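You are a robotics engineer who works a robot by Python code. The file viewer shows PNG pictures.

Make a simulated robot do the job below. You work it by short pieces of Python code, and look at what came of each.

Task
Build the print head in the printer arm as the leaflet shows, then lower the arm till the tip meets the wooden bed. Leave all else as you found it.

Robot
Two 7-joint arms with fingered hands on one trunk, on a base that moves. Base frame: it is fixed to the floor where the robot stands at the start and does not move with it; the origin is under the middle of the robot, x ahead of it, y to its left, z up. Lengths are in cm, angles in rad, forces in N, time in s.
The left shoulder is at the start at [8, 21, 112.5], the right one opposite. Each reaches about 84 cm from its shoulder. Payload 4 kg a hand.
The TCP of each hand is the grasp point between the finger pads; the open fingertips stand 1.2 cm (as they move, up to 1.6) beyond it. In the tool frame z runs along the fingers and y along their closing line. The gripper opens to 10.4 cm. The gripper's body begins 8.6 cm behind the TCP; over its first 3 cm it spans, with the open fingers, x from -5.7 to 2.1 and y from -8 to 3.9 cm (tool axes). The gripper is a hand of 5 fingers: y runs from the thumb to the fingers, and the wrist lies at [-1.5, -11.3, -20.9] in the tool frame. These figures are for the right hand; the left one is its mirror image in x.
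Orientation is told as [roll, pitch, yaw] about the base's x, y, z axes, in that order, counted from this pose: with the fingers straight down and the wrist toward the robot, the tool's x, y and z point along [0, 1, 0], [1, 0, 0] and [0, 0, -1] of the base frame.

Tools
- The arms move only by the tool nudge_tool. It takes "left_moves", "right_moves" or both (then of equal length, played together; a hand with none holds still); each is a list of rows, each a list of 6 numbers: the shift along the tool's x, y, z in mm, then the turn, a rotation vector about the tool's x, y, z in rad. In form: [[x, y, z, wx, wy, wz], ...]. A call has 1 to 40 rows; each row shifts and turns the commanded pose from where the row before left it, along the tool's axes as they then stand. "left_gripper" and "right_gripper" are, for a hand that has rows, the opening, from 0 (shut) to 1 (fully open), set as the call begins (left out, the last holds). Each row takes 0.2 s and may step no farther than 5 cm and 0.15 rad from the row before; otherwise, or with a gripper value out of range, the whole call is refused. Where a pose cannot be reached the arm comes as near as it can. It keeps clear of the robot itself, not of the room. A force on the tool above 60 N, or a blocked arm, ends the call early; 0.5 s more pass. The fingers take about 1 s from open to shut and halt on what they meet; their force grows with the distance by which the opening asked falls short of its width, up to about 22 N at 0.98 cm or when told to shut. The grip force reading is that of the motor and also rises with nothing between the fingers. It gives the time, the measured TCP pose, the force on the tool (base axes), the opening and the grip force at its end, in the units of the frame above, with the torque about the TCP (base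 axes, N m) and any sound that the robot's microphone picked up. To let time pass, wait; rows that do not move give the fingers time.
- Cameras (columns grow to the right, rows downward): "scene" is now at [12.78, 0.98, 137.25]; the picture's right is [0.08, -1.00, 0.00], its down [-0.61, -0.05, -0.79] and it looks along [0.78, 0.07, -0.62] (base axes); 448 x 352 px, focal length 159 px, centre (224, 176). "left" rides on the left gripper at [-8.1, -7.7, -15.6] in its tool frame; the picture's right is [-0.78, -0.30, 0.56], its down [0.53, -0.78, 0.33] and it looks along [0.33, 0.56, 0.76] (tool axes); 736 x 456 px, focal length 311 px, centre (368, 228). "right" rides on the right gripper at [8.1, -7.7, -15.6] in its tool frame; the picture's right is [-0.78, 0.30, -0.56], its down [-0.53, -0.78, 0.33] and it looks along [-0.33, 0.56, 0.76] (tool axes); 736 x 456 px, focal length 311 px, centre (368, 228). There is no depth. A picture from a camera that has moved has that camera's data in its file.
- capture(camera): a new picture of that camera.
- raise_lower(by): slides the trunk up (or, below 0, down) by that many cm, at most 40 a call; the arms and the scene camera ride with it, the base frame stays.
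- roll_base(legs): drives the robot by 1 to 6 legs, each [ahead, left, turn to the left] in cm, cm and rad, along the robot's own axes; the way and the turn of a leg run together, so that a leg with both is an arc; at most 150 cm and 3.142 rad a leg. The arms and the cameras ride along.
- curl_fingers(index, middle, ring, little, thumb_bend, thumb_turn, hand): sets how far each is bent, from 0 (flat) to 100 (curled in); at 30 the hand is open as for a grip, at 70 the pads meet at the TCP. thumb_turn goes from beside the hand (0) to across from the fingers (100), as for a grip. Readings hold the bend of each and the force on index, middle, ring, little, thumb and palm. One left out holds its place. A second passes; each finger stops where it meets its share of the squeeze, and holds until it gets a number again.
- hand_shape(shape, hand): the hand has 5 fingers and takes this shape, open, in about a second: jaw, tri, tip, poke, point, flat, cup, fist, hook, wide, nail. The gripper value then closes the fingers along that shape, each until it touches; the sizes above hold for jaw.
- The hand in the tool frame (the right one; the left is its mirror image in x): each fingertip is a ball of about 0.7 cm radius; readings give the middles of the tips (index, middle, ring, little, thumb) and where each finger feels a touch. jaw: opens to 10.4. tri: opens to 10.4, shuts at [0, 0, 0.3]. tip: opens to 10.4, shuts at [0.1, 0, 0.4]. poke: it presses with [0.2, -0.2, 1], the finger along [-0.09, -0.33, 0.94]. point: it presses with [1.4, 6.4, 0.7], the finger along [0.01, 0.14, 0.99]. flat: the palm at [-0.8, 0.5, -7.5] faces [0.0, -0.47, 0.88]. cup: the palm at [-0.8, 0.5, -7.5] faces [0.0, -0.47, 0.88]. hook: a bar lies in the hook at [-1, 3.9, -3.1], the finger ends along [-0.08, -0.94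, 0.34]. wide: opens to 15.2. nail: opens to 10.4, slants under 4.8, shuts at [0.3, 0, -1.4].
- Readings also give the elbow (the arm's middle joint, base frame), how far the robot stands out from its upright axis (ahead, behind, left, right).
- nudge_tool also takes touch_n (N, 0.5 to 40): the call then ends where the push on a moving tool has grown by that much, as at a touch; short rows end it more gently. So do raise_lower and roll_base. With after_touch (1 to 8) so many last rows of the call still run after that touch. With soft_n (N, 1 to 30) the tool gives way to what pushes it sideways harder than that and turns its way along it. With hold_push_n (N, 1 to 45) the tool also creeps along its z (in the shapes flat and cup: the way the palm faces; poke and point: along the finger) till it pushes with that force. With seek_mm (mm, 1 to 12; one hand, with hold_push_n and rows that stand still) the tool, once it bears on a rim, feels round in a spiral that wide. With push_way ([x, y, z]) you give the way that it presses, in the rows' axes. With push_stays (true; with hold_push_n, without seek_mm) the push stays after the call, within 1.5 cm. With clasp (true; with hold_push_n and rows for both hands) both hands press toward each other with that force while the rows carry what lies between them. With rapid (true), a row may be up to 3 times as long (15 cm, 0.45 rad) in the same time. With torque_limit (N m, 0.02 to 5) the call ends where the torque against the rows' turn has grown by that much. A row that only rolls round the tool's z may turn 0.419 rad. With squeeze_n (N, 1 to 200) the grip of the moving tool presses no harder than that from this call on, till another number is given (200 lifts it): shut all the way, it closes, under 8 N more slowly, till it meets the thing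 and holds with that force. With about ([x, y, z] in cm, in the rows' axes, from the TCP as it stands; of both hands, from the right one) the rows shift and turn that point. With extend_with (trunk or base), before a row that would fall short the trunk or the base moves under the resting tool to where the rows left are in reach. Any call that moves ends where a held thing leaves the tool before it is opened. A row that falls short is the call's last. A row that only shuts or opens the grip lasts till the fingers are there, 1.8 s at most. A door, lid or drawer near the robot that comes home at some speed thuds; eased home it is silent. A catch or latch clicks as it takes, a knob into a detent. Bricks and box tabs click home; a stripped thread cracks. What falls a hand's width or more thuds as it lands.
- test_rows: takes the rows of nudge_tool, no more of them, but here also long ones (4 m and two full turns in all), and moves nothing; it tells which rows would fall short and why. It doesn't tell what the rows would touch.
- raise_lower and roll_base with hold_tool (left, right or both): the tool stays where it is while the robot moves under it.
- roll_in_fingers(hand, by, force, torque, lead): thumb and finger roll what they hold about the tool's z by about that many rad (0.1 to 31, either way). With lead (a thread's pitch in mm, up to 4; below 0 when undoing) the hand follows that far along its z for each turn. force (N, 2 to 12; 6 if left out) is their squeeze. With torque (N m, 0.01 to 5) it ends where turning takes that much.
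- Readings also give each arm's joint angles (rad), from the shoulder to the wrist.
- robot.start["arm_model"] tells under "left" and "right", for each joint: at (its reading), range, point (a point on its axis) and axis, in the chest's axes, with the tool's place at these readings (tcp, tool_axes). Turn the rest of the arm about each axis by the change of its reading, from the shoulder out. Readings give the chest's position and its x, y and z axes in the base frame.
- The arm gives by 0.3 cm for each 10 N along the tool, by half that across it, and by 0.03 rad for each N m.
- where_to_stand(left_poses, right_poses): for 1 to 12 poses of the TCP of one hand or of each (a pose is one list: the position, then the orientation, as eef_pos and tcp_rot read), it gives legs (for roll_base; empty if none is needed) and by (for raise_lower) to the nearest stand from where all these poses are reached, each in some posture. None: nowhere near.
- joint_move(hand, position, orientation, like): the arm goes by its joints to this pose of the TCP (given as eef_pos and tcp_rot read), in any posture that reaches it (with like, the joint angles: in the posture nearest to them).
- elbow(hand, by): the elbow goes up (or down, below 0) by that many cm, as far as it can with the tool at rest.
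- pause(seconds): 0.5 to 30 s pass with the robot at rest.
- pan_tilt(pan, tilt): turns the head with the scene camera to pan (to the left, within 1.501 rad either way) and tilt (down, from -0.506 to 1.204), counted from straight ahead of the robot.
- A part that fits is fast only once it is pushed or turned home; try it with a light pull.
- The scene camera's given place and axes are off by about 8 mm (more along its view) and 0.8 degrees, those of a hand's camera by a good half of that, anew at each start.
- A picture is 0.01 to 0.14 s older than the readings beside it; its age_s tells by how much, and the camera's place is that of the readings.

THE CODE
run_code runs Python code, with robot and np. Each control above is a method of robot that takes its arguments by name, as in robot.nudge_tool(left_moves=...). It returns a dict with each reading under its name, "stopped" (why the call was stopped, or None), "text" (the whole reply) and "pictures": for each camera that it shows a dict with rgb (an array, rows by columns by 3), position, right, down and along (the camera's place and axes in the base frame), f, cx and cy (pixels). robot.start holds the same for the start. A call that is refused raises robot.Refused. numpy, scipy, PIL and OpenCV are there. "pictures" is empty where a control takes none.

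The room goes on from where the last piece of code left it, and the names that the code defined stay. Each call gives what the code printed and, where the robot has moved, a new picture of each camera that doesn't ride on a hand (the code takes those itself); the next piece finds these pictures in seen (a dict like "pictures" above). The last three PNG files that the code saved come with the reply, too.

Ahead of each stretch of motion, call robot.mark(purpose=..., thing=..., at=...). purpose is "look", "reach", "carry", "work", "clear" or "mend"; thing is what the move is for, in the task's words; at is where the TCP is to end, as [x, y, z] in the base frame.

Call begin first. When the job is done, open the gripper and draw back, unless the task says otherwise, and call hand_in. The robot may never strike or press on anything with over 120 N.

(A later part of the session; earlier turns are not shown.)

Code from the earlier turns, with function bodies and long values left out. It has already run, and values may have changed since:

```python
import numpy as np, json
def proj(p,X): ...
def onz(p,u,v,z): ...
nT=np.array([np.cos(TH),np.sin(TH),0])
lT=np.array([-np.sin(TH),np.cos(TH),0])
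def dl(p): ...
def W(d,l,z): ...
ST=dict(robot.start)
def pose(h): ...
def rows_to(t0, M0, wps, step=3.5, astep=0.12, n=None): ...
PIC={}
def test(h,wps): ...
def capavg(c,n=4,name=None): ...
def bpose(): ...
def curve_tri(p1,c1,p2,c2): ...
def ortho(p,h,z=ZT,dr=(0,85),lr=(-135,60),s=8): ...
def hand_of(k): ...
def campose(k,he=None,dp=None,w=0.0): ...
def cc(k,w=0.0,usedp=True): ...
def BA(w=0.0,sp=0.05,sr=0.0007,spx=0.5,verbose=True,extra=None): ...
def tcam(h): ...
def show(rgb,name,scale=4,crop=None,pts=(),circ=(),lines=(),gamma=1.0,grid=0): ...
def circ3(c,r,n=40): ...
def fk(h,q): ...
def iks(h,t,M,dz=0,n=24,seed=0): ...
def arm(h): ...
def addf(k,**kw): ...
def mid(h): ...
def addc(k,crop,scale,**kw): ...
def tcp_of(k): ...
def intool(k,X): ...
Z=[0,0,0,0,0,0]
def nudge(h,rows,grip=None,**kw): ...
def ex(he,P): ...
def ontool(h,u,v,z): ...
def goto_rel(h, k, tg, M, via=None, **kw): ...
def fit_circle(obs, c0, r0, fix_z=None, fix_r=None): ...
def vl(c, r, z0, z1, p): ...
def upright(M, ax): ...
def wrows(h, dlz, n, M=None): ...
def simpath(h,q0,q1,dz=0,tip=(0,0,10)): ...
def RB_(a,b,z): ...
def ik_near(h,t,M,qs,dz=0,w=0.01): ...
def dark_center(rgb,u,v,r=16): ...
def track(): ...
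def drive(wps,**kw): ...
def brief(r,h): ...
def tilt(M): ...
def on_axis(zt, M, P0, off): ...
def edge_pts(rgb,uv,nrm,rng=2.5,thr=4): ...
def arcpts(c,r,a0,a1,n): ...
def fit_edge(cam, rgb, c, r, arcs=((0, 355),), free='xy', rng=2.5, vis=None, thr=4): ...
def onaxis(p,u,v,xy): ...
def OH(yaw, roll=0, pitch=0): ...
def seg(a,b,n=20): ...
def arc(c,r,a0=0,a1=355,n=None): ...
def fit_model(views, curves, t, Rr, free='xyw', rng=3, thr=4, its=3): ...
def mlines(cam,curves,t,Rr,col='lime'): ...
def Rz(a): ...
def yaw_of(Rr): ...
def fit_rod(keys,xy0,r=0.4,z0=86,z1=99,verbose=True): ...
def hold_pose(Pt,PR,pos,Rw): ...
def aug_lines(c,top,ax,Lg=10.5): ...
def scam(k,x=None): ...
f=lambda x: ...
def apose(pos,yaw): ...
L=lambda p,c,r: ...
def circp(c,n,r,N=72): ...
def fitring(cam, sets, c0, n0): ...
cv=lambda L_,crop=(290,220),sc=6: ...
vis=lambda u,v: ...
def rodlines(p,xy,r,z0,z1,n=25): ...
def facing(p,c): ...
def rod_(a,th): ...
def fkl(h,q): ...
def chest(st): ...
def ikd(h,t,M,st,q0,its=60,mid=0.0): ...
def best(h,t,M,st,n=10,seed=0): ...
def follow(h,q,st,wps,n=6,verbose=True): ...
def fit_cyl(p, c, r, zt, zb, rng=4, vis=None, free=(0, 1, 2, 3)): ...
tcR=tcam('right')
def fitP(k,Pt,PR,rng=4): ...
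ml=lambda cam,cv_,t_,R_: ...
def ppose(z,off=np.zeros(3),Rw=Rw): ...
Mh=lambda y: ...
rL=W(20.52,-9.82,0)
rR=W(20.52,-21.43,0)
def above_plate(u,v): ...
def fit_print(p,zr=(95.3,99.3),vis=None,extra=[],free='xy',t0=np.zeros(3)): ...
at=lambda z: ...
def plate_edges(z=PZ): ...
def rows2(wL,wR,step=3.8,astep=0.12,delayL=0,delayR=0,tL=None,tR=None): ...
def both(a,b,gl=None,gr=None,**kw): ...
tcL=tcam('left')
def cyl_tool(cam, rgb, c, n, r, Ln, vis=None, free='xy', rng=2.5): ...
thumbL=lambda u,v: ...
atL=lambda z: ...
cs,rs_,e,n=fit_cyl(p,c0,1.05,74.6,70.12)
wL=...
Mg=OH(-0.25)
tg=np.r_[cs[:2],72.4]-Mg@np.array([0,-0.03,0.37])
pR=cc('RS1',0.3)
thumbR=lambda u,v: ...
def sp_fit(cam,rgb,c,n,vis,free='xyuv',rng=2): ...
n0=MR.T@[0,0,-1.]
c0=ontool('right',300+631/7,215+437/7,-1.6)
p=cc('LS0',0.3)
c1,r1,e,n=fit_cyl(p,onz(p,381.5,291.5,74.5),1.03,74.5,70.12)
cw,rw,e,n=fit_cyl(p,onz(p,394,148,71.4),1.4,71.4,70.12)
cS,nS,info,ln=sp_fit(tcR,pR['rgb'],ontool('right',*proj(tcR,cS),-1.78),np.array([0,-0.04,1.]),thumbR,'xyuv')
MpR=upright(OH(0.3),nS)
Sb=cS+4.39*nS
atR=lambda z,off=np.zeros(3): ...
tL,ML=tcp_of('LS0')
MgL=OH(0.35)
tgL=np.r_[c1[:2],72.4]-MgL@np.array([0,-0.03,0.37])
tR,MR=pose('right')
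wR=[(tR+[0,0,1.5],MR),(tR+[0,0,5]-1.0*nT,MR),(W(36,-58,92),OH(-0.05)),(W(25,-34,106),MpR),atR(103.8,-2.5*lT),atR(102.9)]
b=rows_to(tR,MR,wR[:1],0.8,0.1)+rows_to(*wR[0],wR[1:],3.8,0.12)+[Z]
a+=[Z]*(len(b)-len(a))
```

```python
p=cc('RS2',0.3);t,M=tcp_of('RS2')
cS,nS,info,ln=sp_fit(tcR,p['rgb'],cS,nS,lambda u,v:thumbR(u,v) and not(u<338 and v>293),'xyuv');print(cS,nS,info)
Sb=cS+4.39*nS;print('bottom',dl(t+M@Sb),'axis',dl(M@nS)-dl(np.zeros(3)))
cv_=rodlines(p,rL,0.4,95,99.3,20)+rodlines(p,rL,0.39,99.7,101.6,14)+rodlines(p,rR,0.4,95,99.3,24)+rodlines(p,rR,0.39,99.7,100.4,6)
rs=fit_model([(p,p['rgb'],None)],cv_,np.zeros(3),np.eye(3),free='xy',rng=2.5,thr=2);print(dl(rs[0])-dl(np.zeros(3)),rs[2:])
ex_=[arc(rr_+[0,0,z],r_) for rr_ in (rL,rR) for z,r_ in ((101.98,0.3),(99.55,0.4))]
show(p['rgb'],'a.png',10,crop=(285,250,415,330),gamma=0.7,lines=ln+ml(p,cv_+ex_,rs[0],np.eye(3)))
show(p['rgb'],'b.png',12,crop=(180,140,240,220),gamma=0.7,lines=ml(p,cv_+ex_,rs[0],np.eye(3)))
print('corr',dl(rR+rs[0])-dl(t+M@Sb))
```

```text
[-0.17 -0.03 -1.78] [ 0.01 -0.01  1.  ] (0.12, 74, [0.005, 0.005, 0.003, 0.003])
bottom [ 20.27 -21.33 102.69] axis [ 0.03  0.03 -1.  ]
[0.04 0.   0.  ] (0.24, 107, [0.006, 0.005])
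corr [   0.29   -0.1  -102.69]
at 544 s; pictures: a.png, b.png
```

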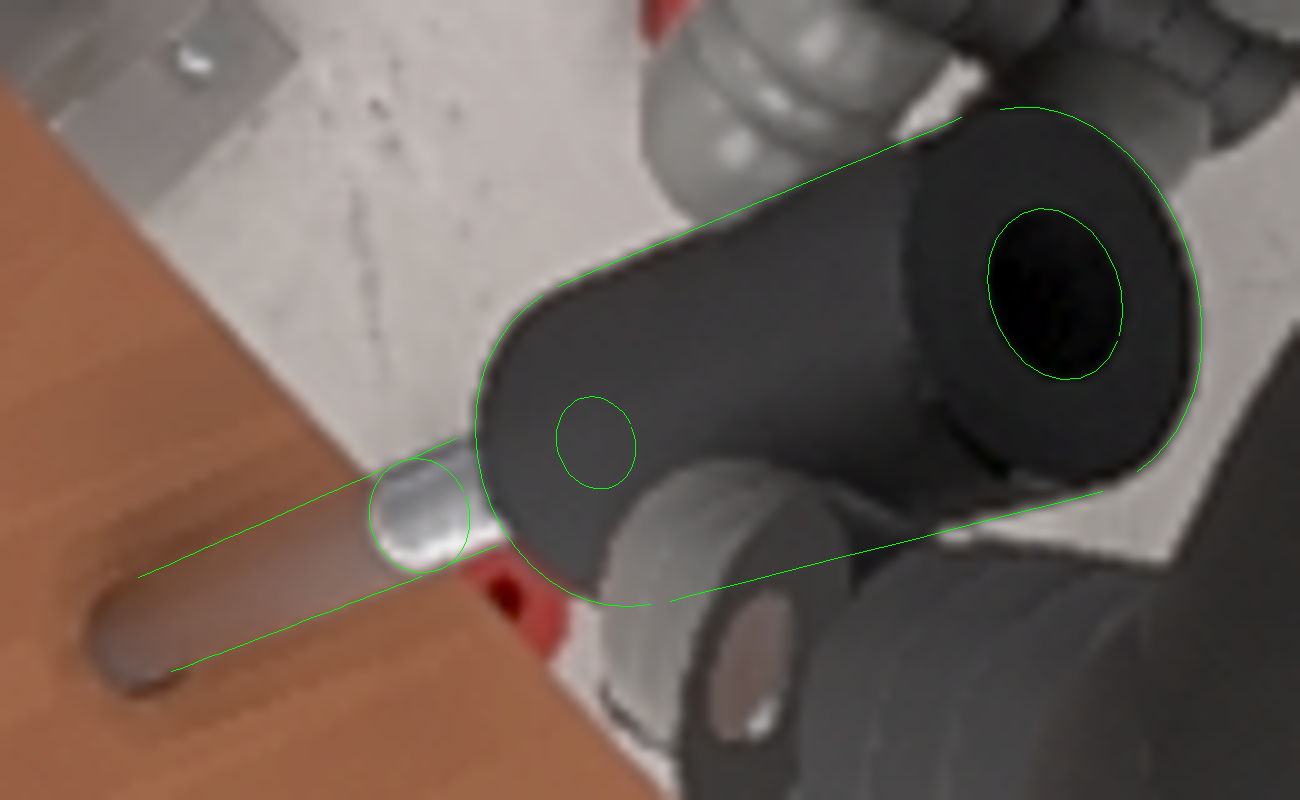

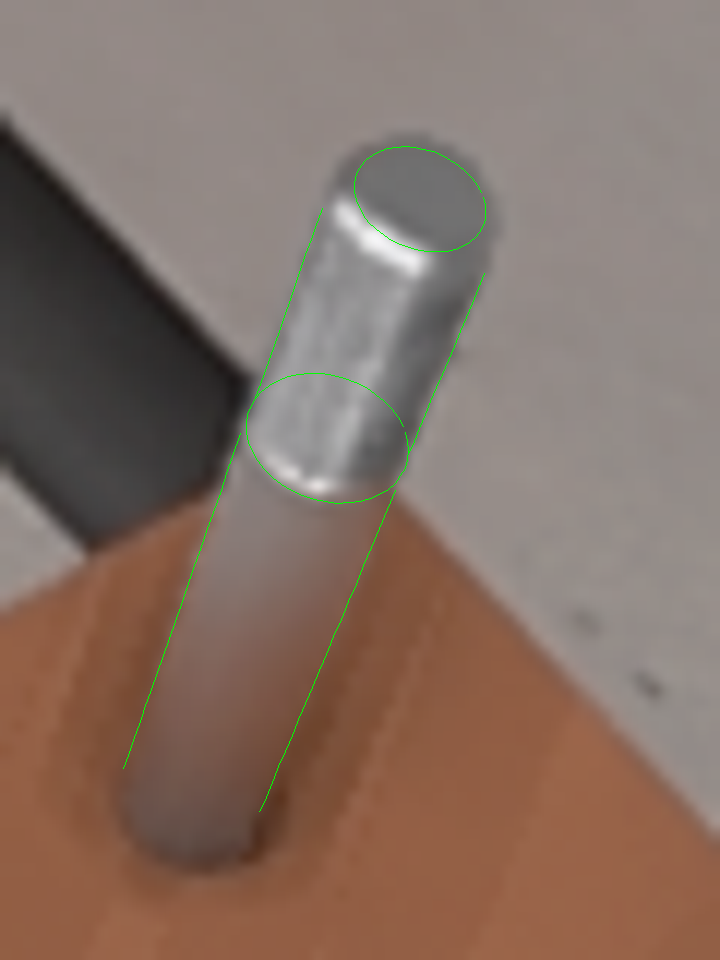

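```python
MpR=upright(M,nS);off=rs[0]+0.02*nT
wp=[atR(102.55,off),atR(101.2,off),atR(94.3,off)]
rows=rows_to(t,M,wp[:1],0.5,0.05)+[Z]+rows_to(*wp[0],wp[1:2],0.3,0.05)+rows_to(*wp[1],wp[2:],0.5,0.05)
r=nudge('right',rows,touch_n=4)
capavg('right',4,'RS3');p=cc('RS3',0.3);t,M=tcp_of('RS3')
cS,nS,info,ln=sp_fit(tcR,p['rgb'],cS,nS,thumbR,'xyuv');print(cS,nS,info)
Sb=cS+4.39*nS;print('bottom',dl(t+M@Sb),'axis',dl(M@nS)-dl(np.zeros(3)))
show(p['rgb'],'a.png',6,crop=(270,200,450,350),gamma=0.7,lines=ln)
```

```text
right stop: stopped in row 21 (right hand): the force on the tool changed by as mu | dlz [ 20.65 -21.31  97.3 ] rot [-0.011, -0.004, 0.303] F [0.0, -1.0, 0.7] M [0.02, 0.03, 0.05] open 1.12 grip 8.8 t 549.0
   right_touch : [[0.69, 0.61, 0.42], [-0.63, 0.65, 0.33], None, None, [-0.11, -1.17, 0.36]]
[-0.16 -0.08 -1.78] [0.03 0.   1.  ] (0.15, 61, [0.008, 0.009, 0.003, 0.003])
bottom [ 20.71 -21.45  94.58] axis [ 0.    0.02 -1.  ]
at 549 s; pictures: scene, a.png
```

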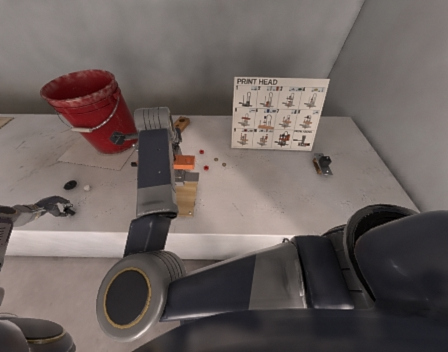

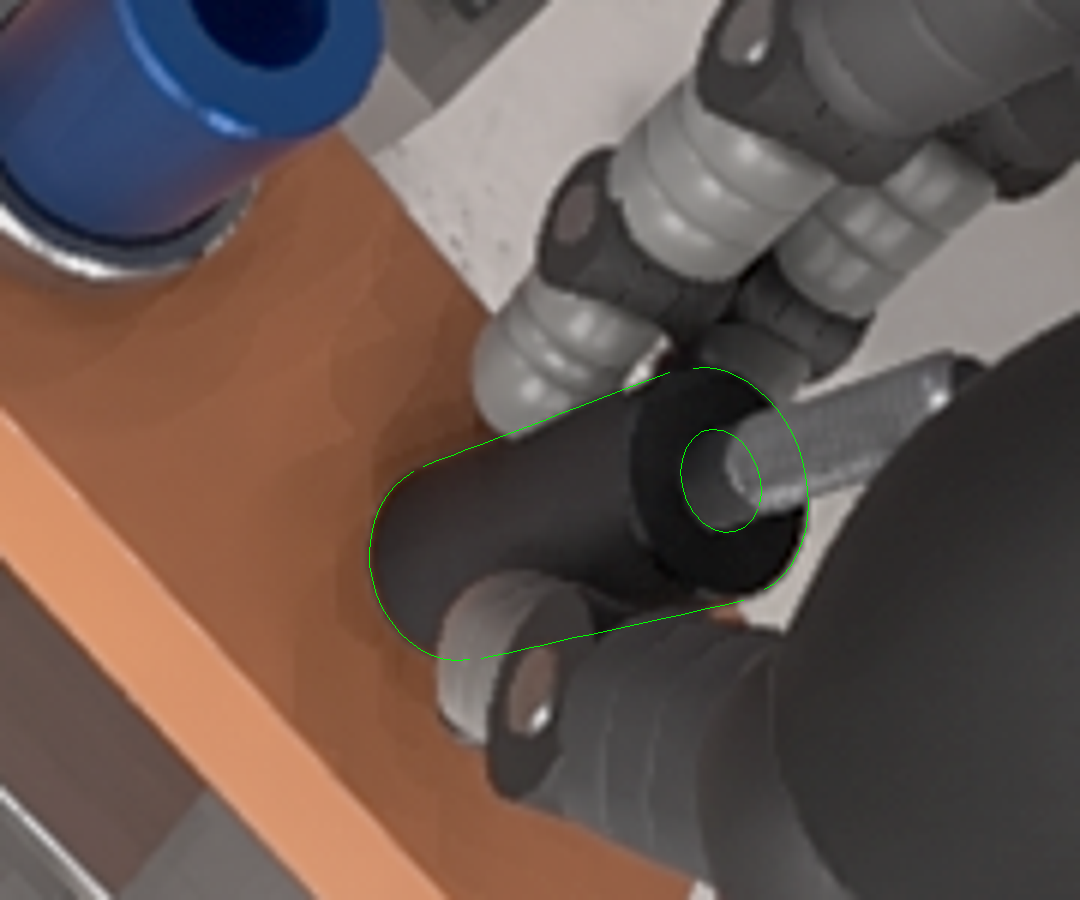

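```python
bp=bpose();st=(dl(ST['chest position'])[0],dl(ST['chest position'])[1],bp[2],ST['chest position'][2]);print(st)
q=np.array(ST['right_joint angles']);print(q)
print('A');q1,w=follow('right',q,st,[(W(20.6,-21.3,105),OH(0.3)),(W(25,-50,100),OH(0.15)),(W(34,-85,88),OH(0)),(W(37,-94,81),OH(-0.04)),(W(37,-94,76),OH(-0.04)),(W(36,-92,84),OH(-0.04)),(W(30,-65,98),OH(0.6)),(W(23,-35,108),OH(1.3)),(W(20.5,-15.6,107),OH(1.57)),(W(20.5,-15.6,102),OH(1.57))])
print('B');q1,w=follow('right',q,st,[(W(20.6,-21.3,105),OH(0.3)),(W(25,-50,100),OH(-0.4)),(W(34,-85,88),OH(-1.3)),(W(37,-94,81),OH(-1.61)),(W(37,-94,76),OH(-1.61))])
p0=cc('RO0',0.3)
for n,(u,v,z) in dict(hF=(623,214,73.7),cFL=(524,107,73.7),cFR=(695,178,73.7),cNL=(640,826,73.7),mNL=(752,450,77.7),mNR=(893,497,77.7),mFR=(860,325,77.7),mFL=(715,260,77.7),mbNL=(620,543,73.7),mbFL=(590,365,73.7),sh=(848,355,78.7)).items():
    print(n,dl(onz(p0,310+u/8,85+v/8,z)))
```

```text
(np.float64(-30.273099938996943), np.float64(-41.570715103336966), np.float64(0.2652075033411623), 116.17)
[-1.3   1.43  1.33  1.39 -1.33 -1.13 -0.1 ]
A
[ 21. -21. 105.] err 0.0 mg 0.63 [-1.24  1.53  1.15  1.33 -1.37 -1.32 -0.08] [-17. -30. 114.]
[ 25. -50. 100.] err 0.0 mg 0.62 [-0.86  1.51  1.34  1.87 -1.08 -1.39 -0.87] [ -6. -32. 114.]
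[ 34. -85.  88.] err 0.0 mg 0.73 [ 0.28  1.36  1.52  1.13 -0.75 -1.28 -1.25] [ 12. -58. 110.]
[ 37. -94.  81.] err 0.0 mg 0.46 [ 0.7   1.27  1.4   0.49 -0.7  -1.02 -1.1 ] [  9. -70. 107.]
[ 37. -94.  76.] err 0.0 mg 0.27 [ 0.79  1.19  1.31  0.31 -0.63 -0.89 -1.08] [  8. -72. 105.]
[ 36. -92.  84.] err 0.0 mg 0.7 [ 0.58  1.23  1.27  0.73 -0.56 -1.17 -1.1 ] [ 10. -67. 106.]
[ 30. -65.  98.] err 0.0 mg 0.16 [-0.14  1.39  1.27  1.51 -0.69 -1.85 -1.46] [  9. -47. 110.]
[ 23. -35. 108.] err 0.0 mg 0.19 [-0.81  1.8   1.38  1.42 -1.11 -1.82 -1.53] [ -5. -33. 123.]
[ 20. -16. 107.] err 0.0 mg 0.4 [-0.88  1.76  1.45  0.88 -1.02 -1.6  -1.24] [ -7. -32. 122.]
[ 20. -16. 102.] err 0.0 mg 0.45 [-0.9   1.65  1.44  0.93 -0.93 -1.56 -1.3 ] [ -7. -32. 118.]
B
[ 21. -21. 105.] err 0.0 mg 0.63 [-1.24  1.53  1.15  1.33 -1.37 -1.32 -0.08] [-17. -30. 114.]
[ 25. -50. 100.] err 0.0 mg 0.73 [-0.98  1.4   1.25  1.8  -1.4  -1.28 -0.11] [-10. -31. 110.]
[ 34. -85.  88.] err 0.0 mg 0.91 [ 0.04  1.25  1.31  1.07 -1.51 -1.07  0.58] [ 10. -52. 106.]
[ 37. -94.  81.] err 0.02 mg 0.11 [ 0.6   1.29  1.04  0.14 -1.66 -1.15  1.35] [ 10. -68. 107.]
[ 37. -94.  76.] err 0.74 mg 0.0 [ 0.66  1.23  0.89  0.03 -1.57 -1.07  1.47] [  9. -69. 105.]
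hF [ 42.83 -93.89  73.7 ]
cFL [ 44.43 -91.59  73.7 ]
cFR [ 44.51 -96.32  73.7 ]
cNL [ 29.43 -91.37  73.7 ]
mNL [ 34.78 -91.42  77.7 ]
mNR [ 34.81 -95.15  77.7 ]
mFR [ 38.38 -95.23  77.7 ]
mFL [ 38.52 -91.41  77.7 ]
mbNL [ 35.2  -92.14  73.7 ]
mbFL [ 38.95 -92.17  73.7 ]
sh [ 36.6  -93.28  78.7 ]
at 549 s; pictures: none, as the robot has not moved
```

```python
pL=cc('LS1',0.3);tL,ML=tcp_of('LS1')
thumbL2=lambda u,v: not (v>294 and u<382)
cS1,nS1,info,ln=sp_fit(tcL,pL['rgb'],ontool('left',300+273/7,225+342/7,-1.9),np.array([0,0,1.]),thumbL2,'xyzuv',rng=3);print(cS1,nS1,info,dl(tL+ML@cS1))
show(pL['rgb'],'c.png',7,crop=(300,225,440,355),gamma=0.7,lines=ln)
MpL=upright(OH(-0.25),nS1);Sb1=cS1+4.39*nS1
atL=lambda z,off=np.zeros(3):(rL+off+[0,0,z]-MpL@Sb1,MpL)
t,M=pose('right')
robot.mark(purpose='clear',thing='black spacer',at=[float(x) for x in t+[0,0,7.5]])
r=nudge('right',[Z,Z]+wrows('right',[0,0,7.5],3),grip=0.4)
tL,ML=pose('left')
wL=[(tL+[0,0,1.5],ML),(tL+[0,0,5],ML),(W(12,16,93),OH(0.1)),(W(18,0,105.5),MpL),atL(103.8,2.5*lT),atL(102.9)]
a=[Z]*4+rows_to(tL,ML,wL[:1],0.8,0.1)+rows_to(*wL[0],wL[1:],3.8,0.12)+[Z]
wR=[(W(22,-32,104.5),OH(0.25)),(W(27,-58,98),OH(0.1)),(W(34.5,-87,88),OH(0)),(W(37,-93.9,81.5),OH(-0.02))]
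b=rows_to(*pose('right'),wR,4,0.12)+[Z]
n=max(len(a),len(b));a+=[Z]*(n-len(a));b+=[Z]*(n-len(b))
r=robot.test_rows(left_moves=a,right_moves=b+[]);print(r['text'])
r=test('right',wR+[(W(37,-93.9,75.8),OH(-0.02))])
```

```text
[-0.29  0.29 -2.23] [ 0.01 -0.04  1.  ] (0.13, 78, [0.033, 0.034, 0.051, 0.003, 0.004]) [ 8.31 29.03 74.84]
right stop:  | dlz [ 20.92 -21.36 104.52] rot [-0.013, -0.005, 0.304] F [-0.6, 0.0, -0.6] M [-0.04, 0.02, -0.01] open 3.96 grip 0.1 t 551.5
every row is in reach
left fingertips at the last pose, as now bent (base frame): [[69.1, 14.3, 104.6], [68.5, 16.0, 104.6], [66.5, 17.5, 111.5], [66.2, 18.7, 111.9], [66.1, 14.9, 104.6]]
right fingertips at the last pose, as now bent (base frame): [[114.7, -56.4, 81.3], [115.4, -58.0, 81.3], [112.6, -60.8, 87.3], [112.9, -61.8, 87.9], [109.7, -59.1, 81.4]]
every row is in reach
right fingertips at the last pose, as now bent (base frame): [[114.7, -56.4, 75.6], [115.4, -58.0, 75.6], [112.6, -60.8, 81.6], [112.9, -61.8, 82.2], [109.7, -59.1, 75.7]]
at 552 s; pictures: scene, c.png
```

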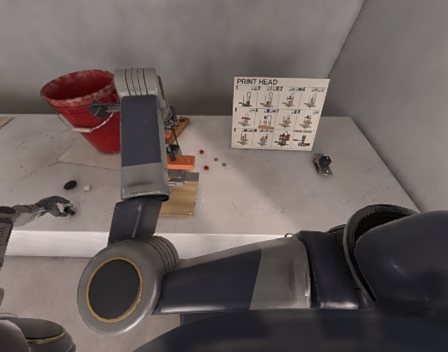

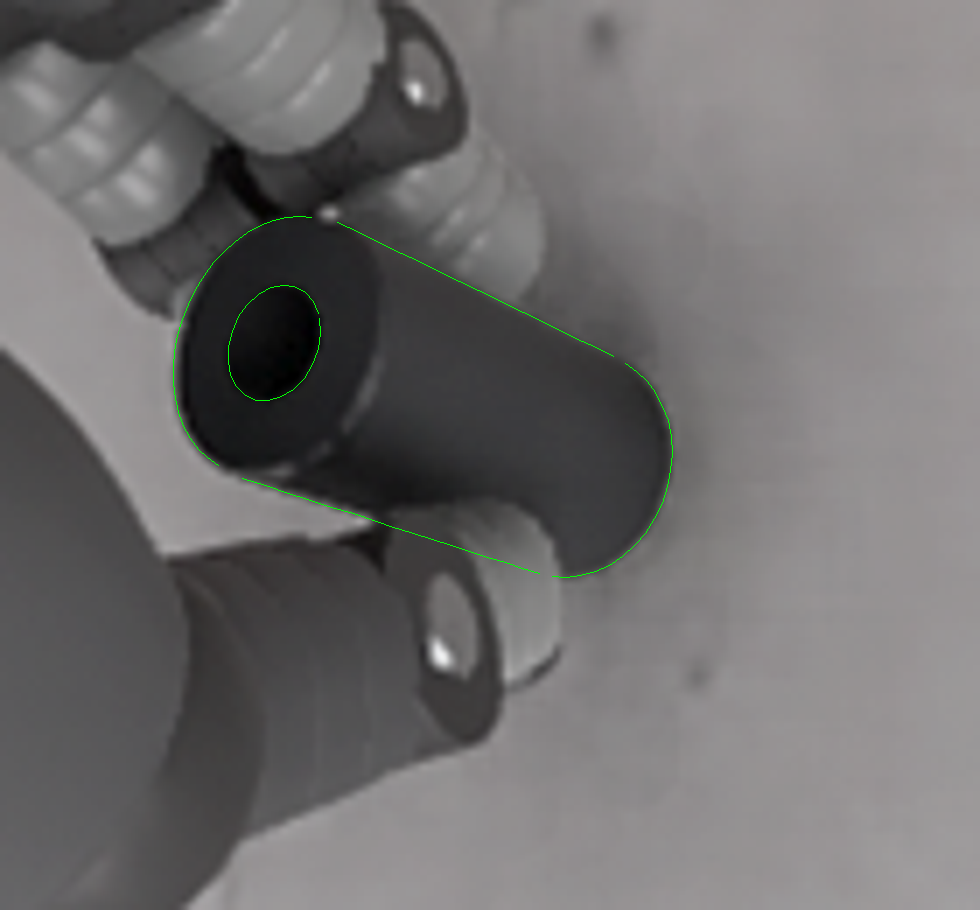

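```python
robot.mark(purpose='carry',thing='black spacer',at=[float(x) for x in atL(94.7)[0]])
r=both(a,b,gr=0.6)
capavg('left',4,'LS2');capavg('right',4,'RM0')
p=cc('LS2',0.3);t,M=tcp_of('LS2')
cS1,nS1,info,ln=sp_fit(tcL,p['rgb'],ontool('left',*proj(tcL,cS1),-2.15),nS1,thumbL2,'xyuv',rng=3);print(cS1,nS1,info)
Sb1=cS1+4.39*nS1;print('bottom',dl(t+M@Sb1),'axis',dl(M@nS1)-dl(np.zeros(3)))
cv_=rodlines(p,rL,0.4,95,99.3,24)+rodlines(p,rL,0.39,99.7,100.3,6)+rodlines(p,rR,0.39,99.7,101.6,20)+rodlines(p,rR,1.03,95,98.8,20)
rs=fit_model([(p,p['rgb'],None)],cv_,np.zeros(3),np.eye(3),free='xy',rng=3,thr=2);print(dl(rs[0])-dl(np.zeros(3)),rs[2:])
ex_=[arc(rr_+[0,0,z],r_) for rr_ in (rL,rR) for z,r_ in ((102.03,0.3),(99.55,0.4))]
show(p['rgb'],'a.png',6,crop=(310,150,560,340),gamma=0.7,lines=ln+ml(p,cv_+ex_,rs[0],np.eye(3)))
print('corr',dl(rL+rs[0])-dl(t+M@Sb1))
show(PIC['RM0']['rgb'],'b.png',2)
```

```text
left stop:  | dlz [ 20.19  -9.54 105.09] rot [-0.015, -0.039, -0.254] F [0.2, 0.3, 0.6] M [0.02, 0.01, -0.01] open 0.71 grip 6.6 t 557.3
   left_touch : [[-0.66, 1.11, 0.54], [0.59, 0.71, 0.51], None, None, [-0.05, -0.81, 0.31]]
right stop:  | dlz [ 36.58 -93.71  81.63] rot [-0.002, -0.001, -0.019] F [0.1, -0.7, -0.3] M [0.04, 0.0, 0.0] open 6.4 grip 0.0 t 557.3
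[-0.24  0.27 -2.15] [ 0.02 -0.02  1.  ] (0.13, 76, [0.005, 0.006, 0.003, 0.002])
bottom [ 20.46  -9.79 102.77] axis [ 0.02  0.   -1.  ]
[0.03 0.03 0.  ] (0.24, 129, [0.006, 0.003])
corr [   0.09    0.   -102.77]
at 557 s; pictures: scene, a.png, b.png
```

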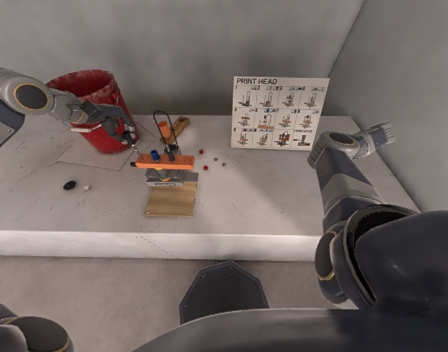

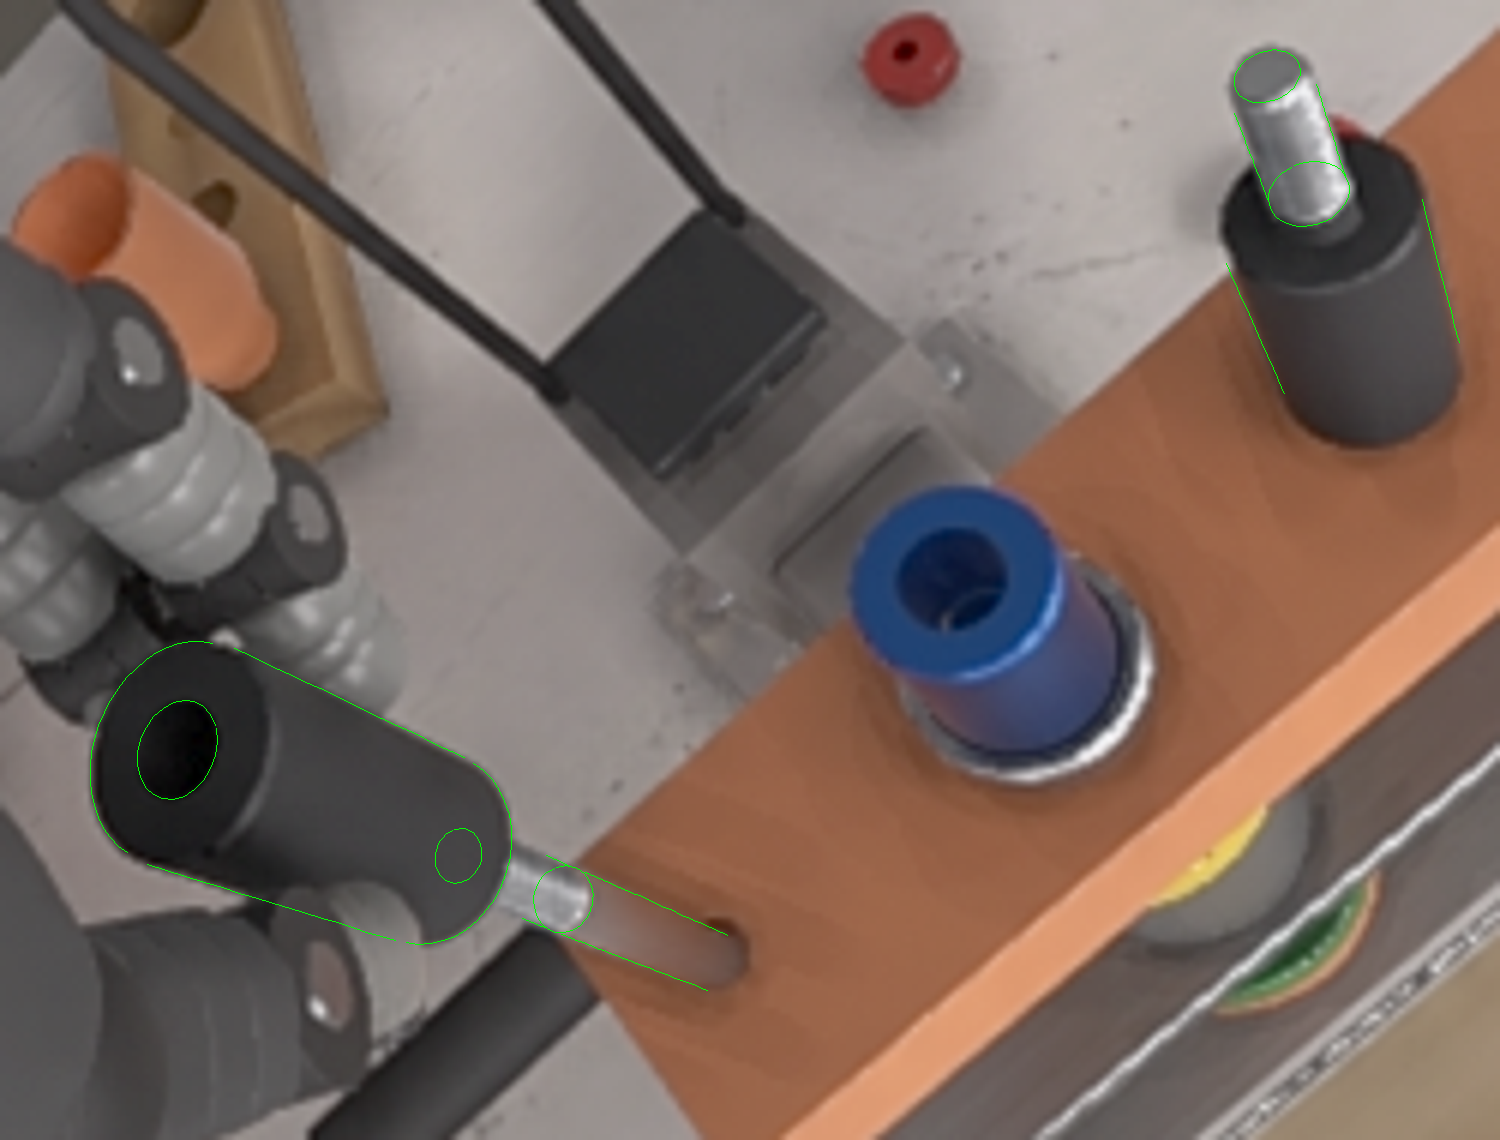

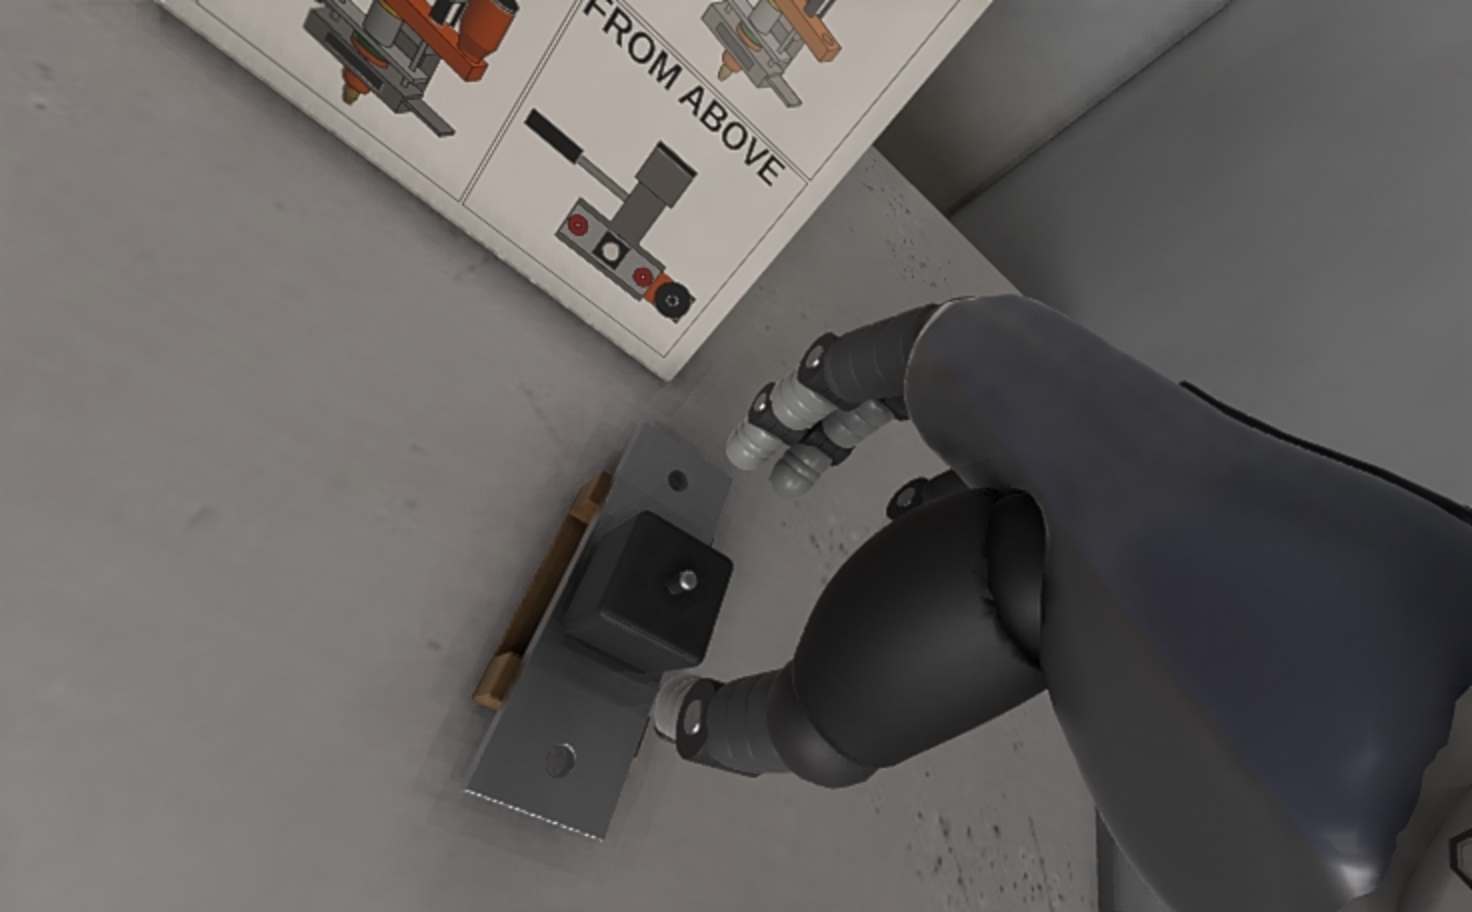

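```python
MpL=upright(M,nS1);off=rs[0]
wp=[atL(102.55,off),atL(101.2,off),atL(94.3,off)]
rows=rows_to(t,M,wp[:1],0.5,0.05)+rows_to(*wp[0],wp[1:2],0.3,0.05)+rows_to(*wp[1],wp[2:],0.5,0.05)
r=nudge('left',rows,touch_n=4)
capavg('left',4,'LS3');p=cc('LS3',0.3);t,M=tcp_of('LS3')
cS1,nS1,info,ln=sp_fit(tcL,p['rgb'],cS1,nS1,thumbL2,'xyuv');print(cS1,nS1,info)
Sb1=cS1+4.39*nS1;print('bottom',dl(t+M@Sb1),'axis',dl(M@nS1)-dl(np.zeros(3)))
show(p['rgb'],'a.png',6,crop=(280,200,460,350),gamma=0.7,lines=ln)
show(PIC['RM0']['rgb'],'b.png',6,crop=(220,200,390,430),gamma=0.6)
```

```text
left stop: stopped in row 20 (left hand): the force on the tool changed by as muc | dlz [20.49 -9.53 97.01] rot [-0.021, -0.016, -0.253] F [-0.3, -2.0, 2.6] M [-0.01, 0.0, 0.0] open 0.71 grip 7.8 t 562.1
   left_touch : [[-0.6, 1.09, 0.53], [0.7, 0.81, 0.37], None, None, [0.0, -0.81, 0.39]]
[-0.18  0.33 -2.15] [ 0.01 -0.03  1.  ] (0.22, 72, [0.009, 0.011, 0.004, 0.003])
bottom [20.6  -9.74 94.79] axis [-0.02 -0.01 -1.  ]
at 562 s; pictures: scene, a.png, b.png
```

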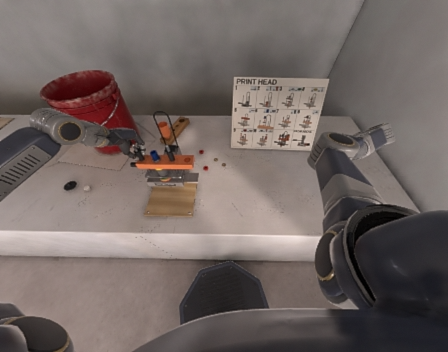

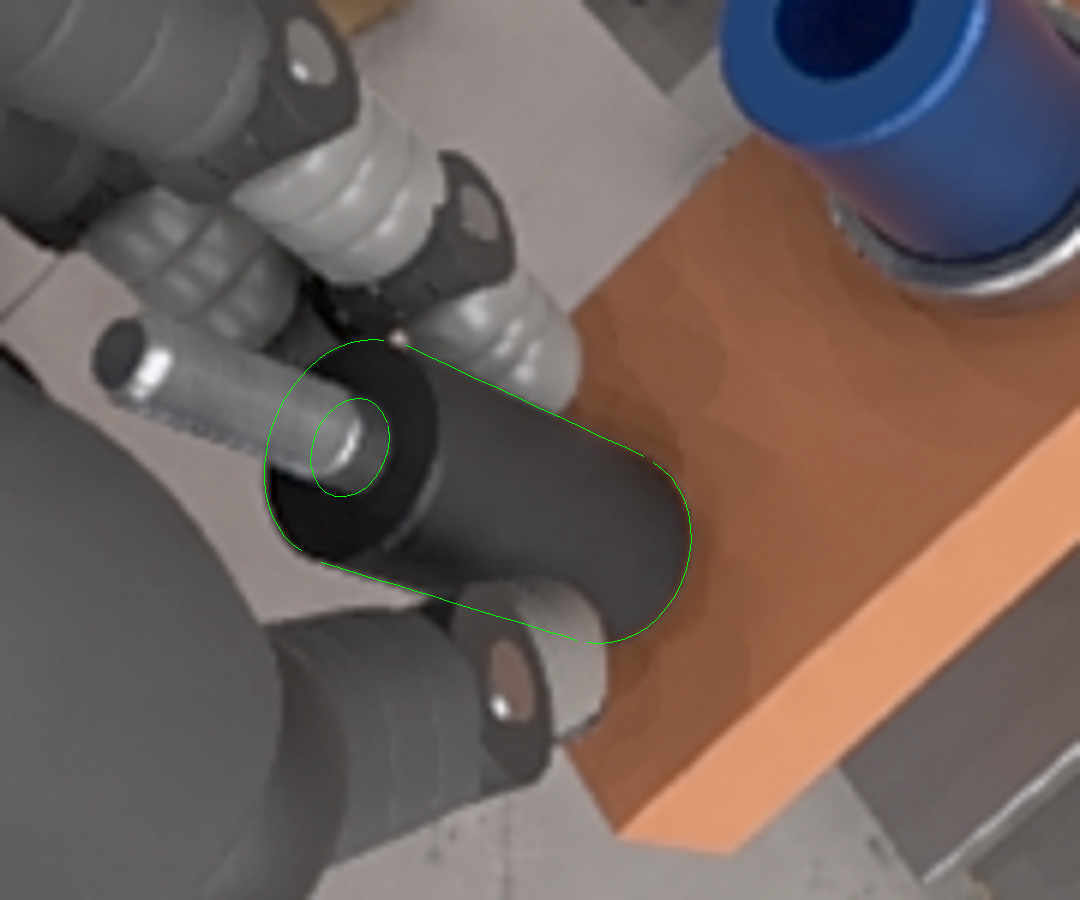

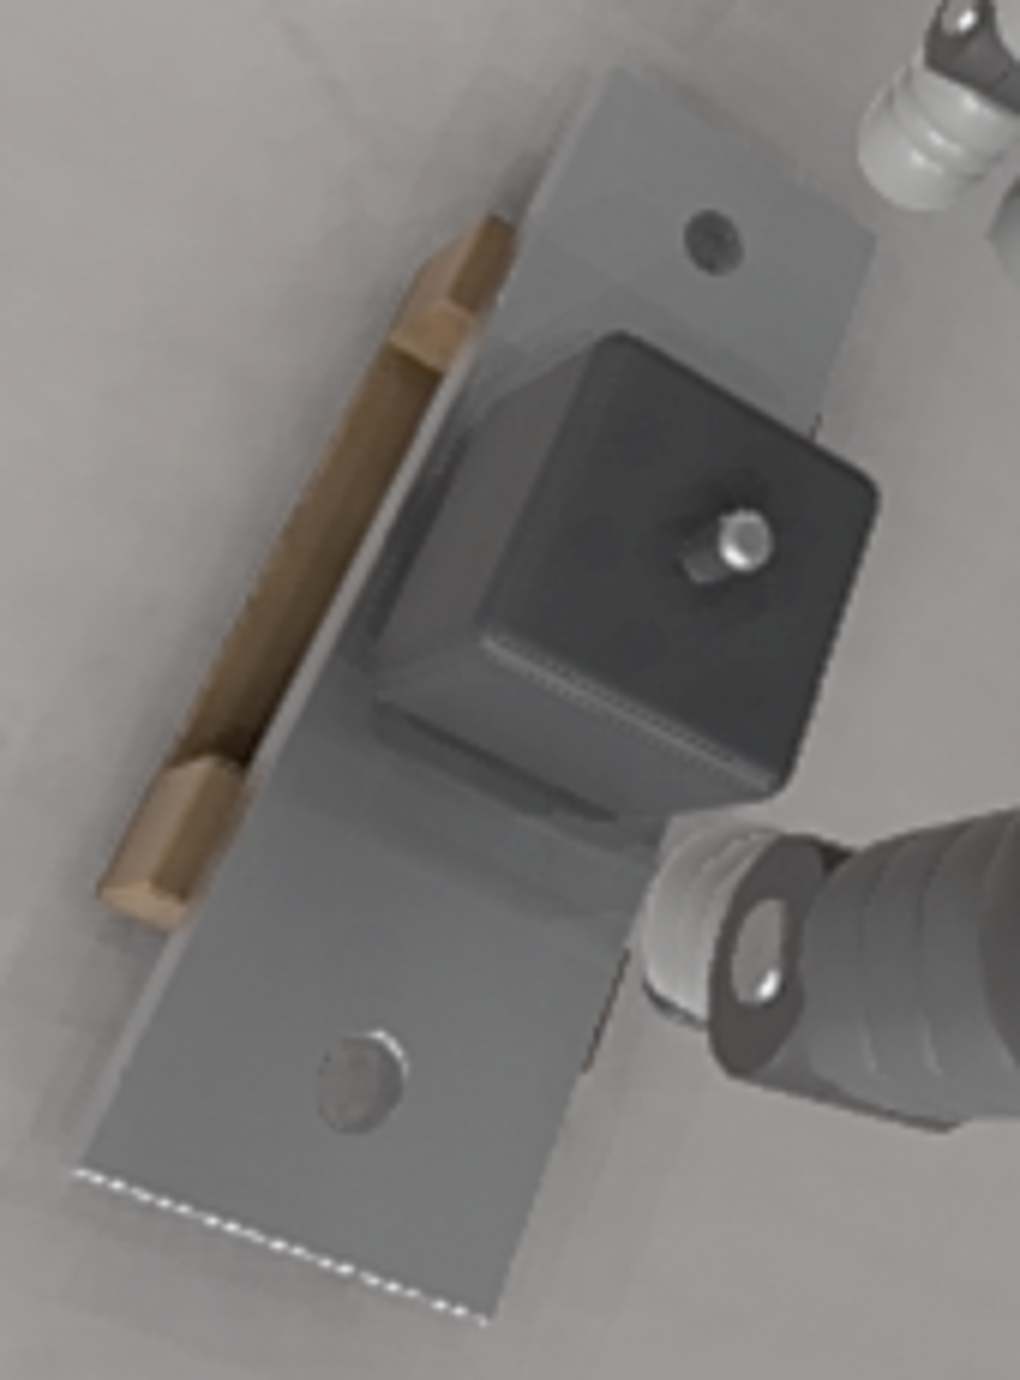

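```python
p=cc('RM0',0.3)
cvm=lambda u,v:(220+u/6,200+v/6)
from scipy.optimize import brentq
zM=brentq(lambda z:np.linalg.norm(onz(p,*cvm(713,242),z)-onz(p,*cvm(362,1083),z))-11.61,70,78);print('z',zM)
hF=onz(p,*cvm(713,242),zM);hN=onz(p,*cvm(362,1083),zM);oM=(hF+hN)/2;xM=(hF-hN)/11.61;RM=np.c_[xM,np.cross([0,0,1],xM),[0,0,1]]
print(dl(oM),np.arctan2(xM@lT,xM@nT))
for n,q in dict(FL=(620,68),FR=(877,238),NL=(77,1170),NR=(490,1322),mbNL=(368,697)).items(): print(n,RM.T@(onz(p,*cvm(*q),zM)-oM))
for h in (3.4,3.6,3.8): print(h,[(RM.T@(onz(p,*cvm(*q),zM+h)-oM))[:2].round(2).tolist() for q in [(612,328),(884,490),(778,797),(478,645)]],[(RM.T@(onz(p,*cvm(745,540),zM+h+1)-oM))[:2].round(2).tolist()])
for n,(u,v) in dict(cFL=(524,107),cFLb=(497,140)).items(): print(n,RM.T@(onz(p0,310+u/8,85+v/8,zM)-oM),RM.T@(onz(p0,310+u/8,85+v/8,zM-0.8)-oM))
for hh in (hF,hN): print(fit_edge(p,p['rgb'],hh,0.48,free='r')[1:4])
```

```text
z 73.589412250796
[ 37.01 -93.94  73.59] -0.0015929669562443959
FL [7.46 2.36 0.  ]
FR [ 7.45 -2.46  0.  ]
NL [-7.48  2.47  0.  ]
NR [-7.48 -2.46  0.  ]
mbNL [-2.06  1.8   0.  ]
3.4 [[2.04, 1.95], [2.05, -2.13], [-1.93, -2.05], [-1.95, 1.89]] [[0.12, -0.13]]
3.6 [[1.93, 2.02], [1.94, -2.03], [-1.99, -1.95], [-2.01, 1.96]] [[0.04, -0.04]]
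3.8 [[1.83, 2.08], [1.84, -1.92], [-2.05, -1.84], [-2.07, 2.02]] [[-0.05, 0.05]]
cFL [7.54 2.24 0.  ] [ 8.41  1.37 -0.8 ]
cFLb [6.46 3.14 0.  ] [ 7.31  2.3  -0.8 ]
(np.float64(0.4814509054301628), 0.12501738605311905, 71)
(np.float64(0.5092170661867493), 0.4710154232611093, 58)
at 562 s; pictures: none, as the robot has not moved
```

```python
tL,ML=pose('left');tR,MR=tcp_of('RM0');Mg=OH(-0.002)
tg=oM+[0,0,2.3]-Mg@np.array([0,0,0.37]);print(dl(tg))
robot.mark(purpose='clear',thing='black spacer',at=[float(x) for x in W(12,6,105)])
r=nudge('left',[Z,Z]+wrows('left',[0,0,7.6],3),grip=0.4)
a=rows_to(*pose('left'),[(W(12,6,105),OH(-0.5))],2.5,0.1)
b=rows_to(tR,MR,[(tg+[0,0,3.2],Mg)],0.9,0.1)+rows_to(tg+[0,0,3.2],Mg,[(tg,Mg)],0.7,0.1)
n=max(len(a),len(b));a+=[Z]*(n-len(a));b+=[Z]*(n-len(b))
robot.mark(purpose='reach',thing='motor plate',at=[float(x) for x in tg])
r=both(a,b)
r=nudge('right',[Z,Z],grip=0,squeeze_n=20)
capavg('right',4,'RM1')
robot.mark(purpose='carry',thing='motor plate',at=[float(x) for x in W(20.5,-15.6,102.4)])
r=nudge('right',wrows('right',[0,0,4.5],4))
capavg('right',4,'RM2');capavg('left',4,'LM0')
show(PIC['RM1']['rgb'],'a.png',4,crop=(220,150,480,456),gamma=0.7);show(PIC['RM2']['rgb'],'b.png',4,crop=(220,150,480,456),gamma=0.7);show(PIC['LM0']['rgb'],'c.png',2)
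```

```text
[ 37.01 -93.94  76.26]
left stop:  | dlz [ 20.12  -9.55 104.61] rot [-0.021, -0.014, -0.253] F [-1.1, 1.3, 0.1] M [-0.01, -0.02, -0.03] open 4.24 grip 0.1 t 564.6
left stop:  | dlz [ 12.28   6.13 104.68] rot [0.0, -0.003, -0.495] F [-0.4, 0.3, -0.1] M [0.04, 0.03, 0.01] open 4.24 grip 0.1 t 567.3
right stop:  | dlz [ 37.03 -93.85  76.25] rot [-0.002, 0.005, -0.001] F [0.8, 0.2, -0.1] M [-0.03, -0.01, -0.01] open 6.4 grip 0.0 t 567.3
right stop:  | dlz [ 37.04 -93.86  76.21] rot [-0.002, 0.005, -0.001] F [-0.8, -0.1, -0.4] M [-0.01, -0.02, 0.01] open 3.49 grip 19.7 t 569.4
   right_mean force : [0.44, 0.36, -0.08]
   right_touch : [[0.78, 1.86, 0.4], [-0.82, 1.98, 0.25], None, None, [-0.08, -2.29, 0.27]]
right stop:  | dlz [ 37.12 -93.67  80.62] rot [-0.002, 0.005, -0.001] F [0.2, 1.0, -3.4] M [-0.01, -0.02, 0.01] open 3.48 grip 20.0 t 570.6
   right_touch : [[0.74, 1.9, 0.47], [-0.81, 1.92, 0.25], None, None, [0.02, -2.3, 0.36]]
at 571 s; pictures: scene, a.png, b.png, c.png
```

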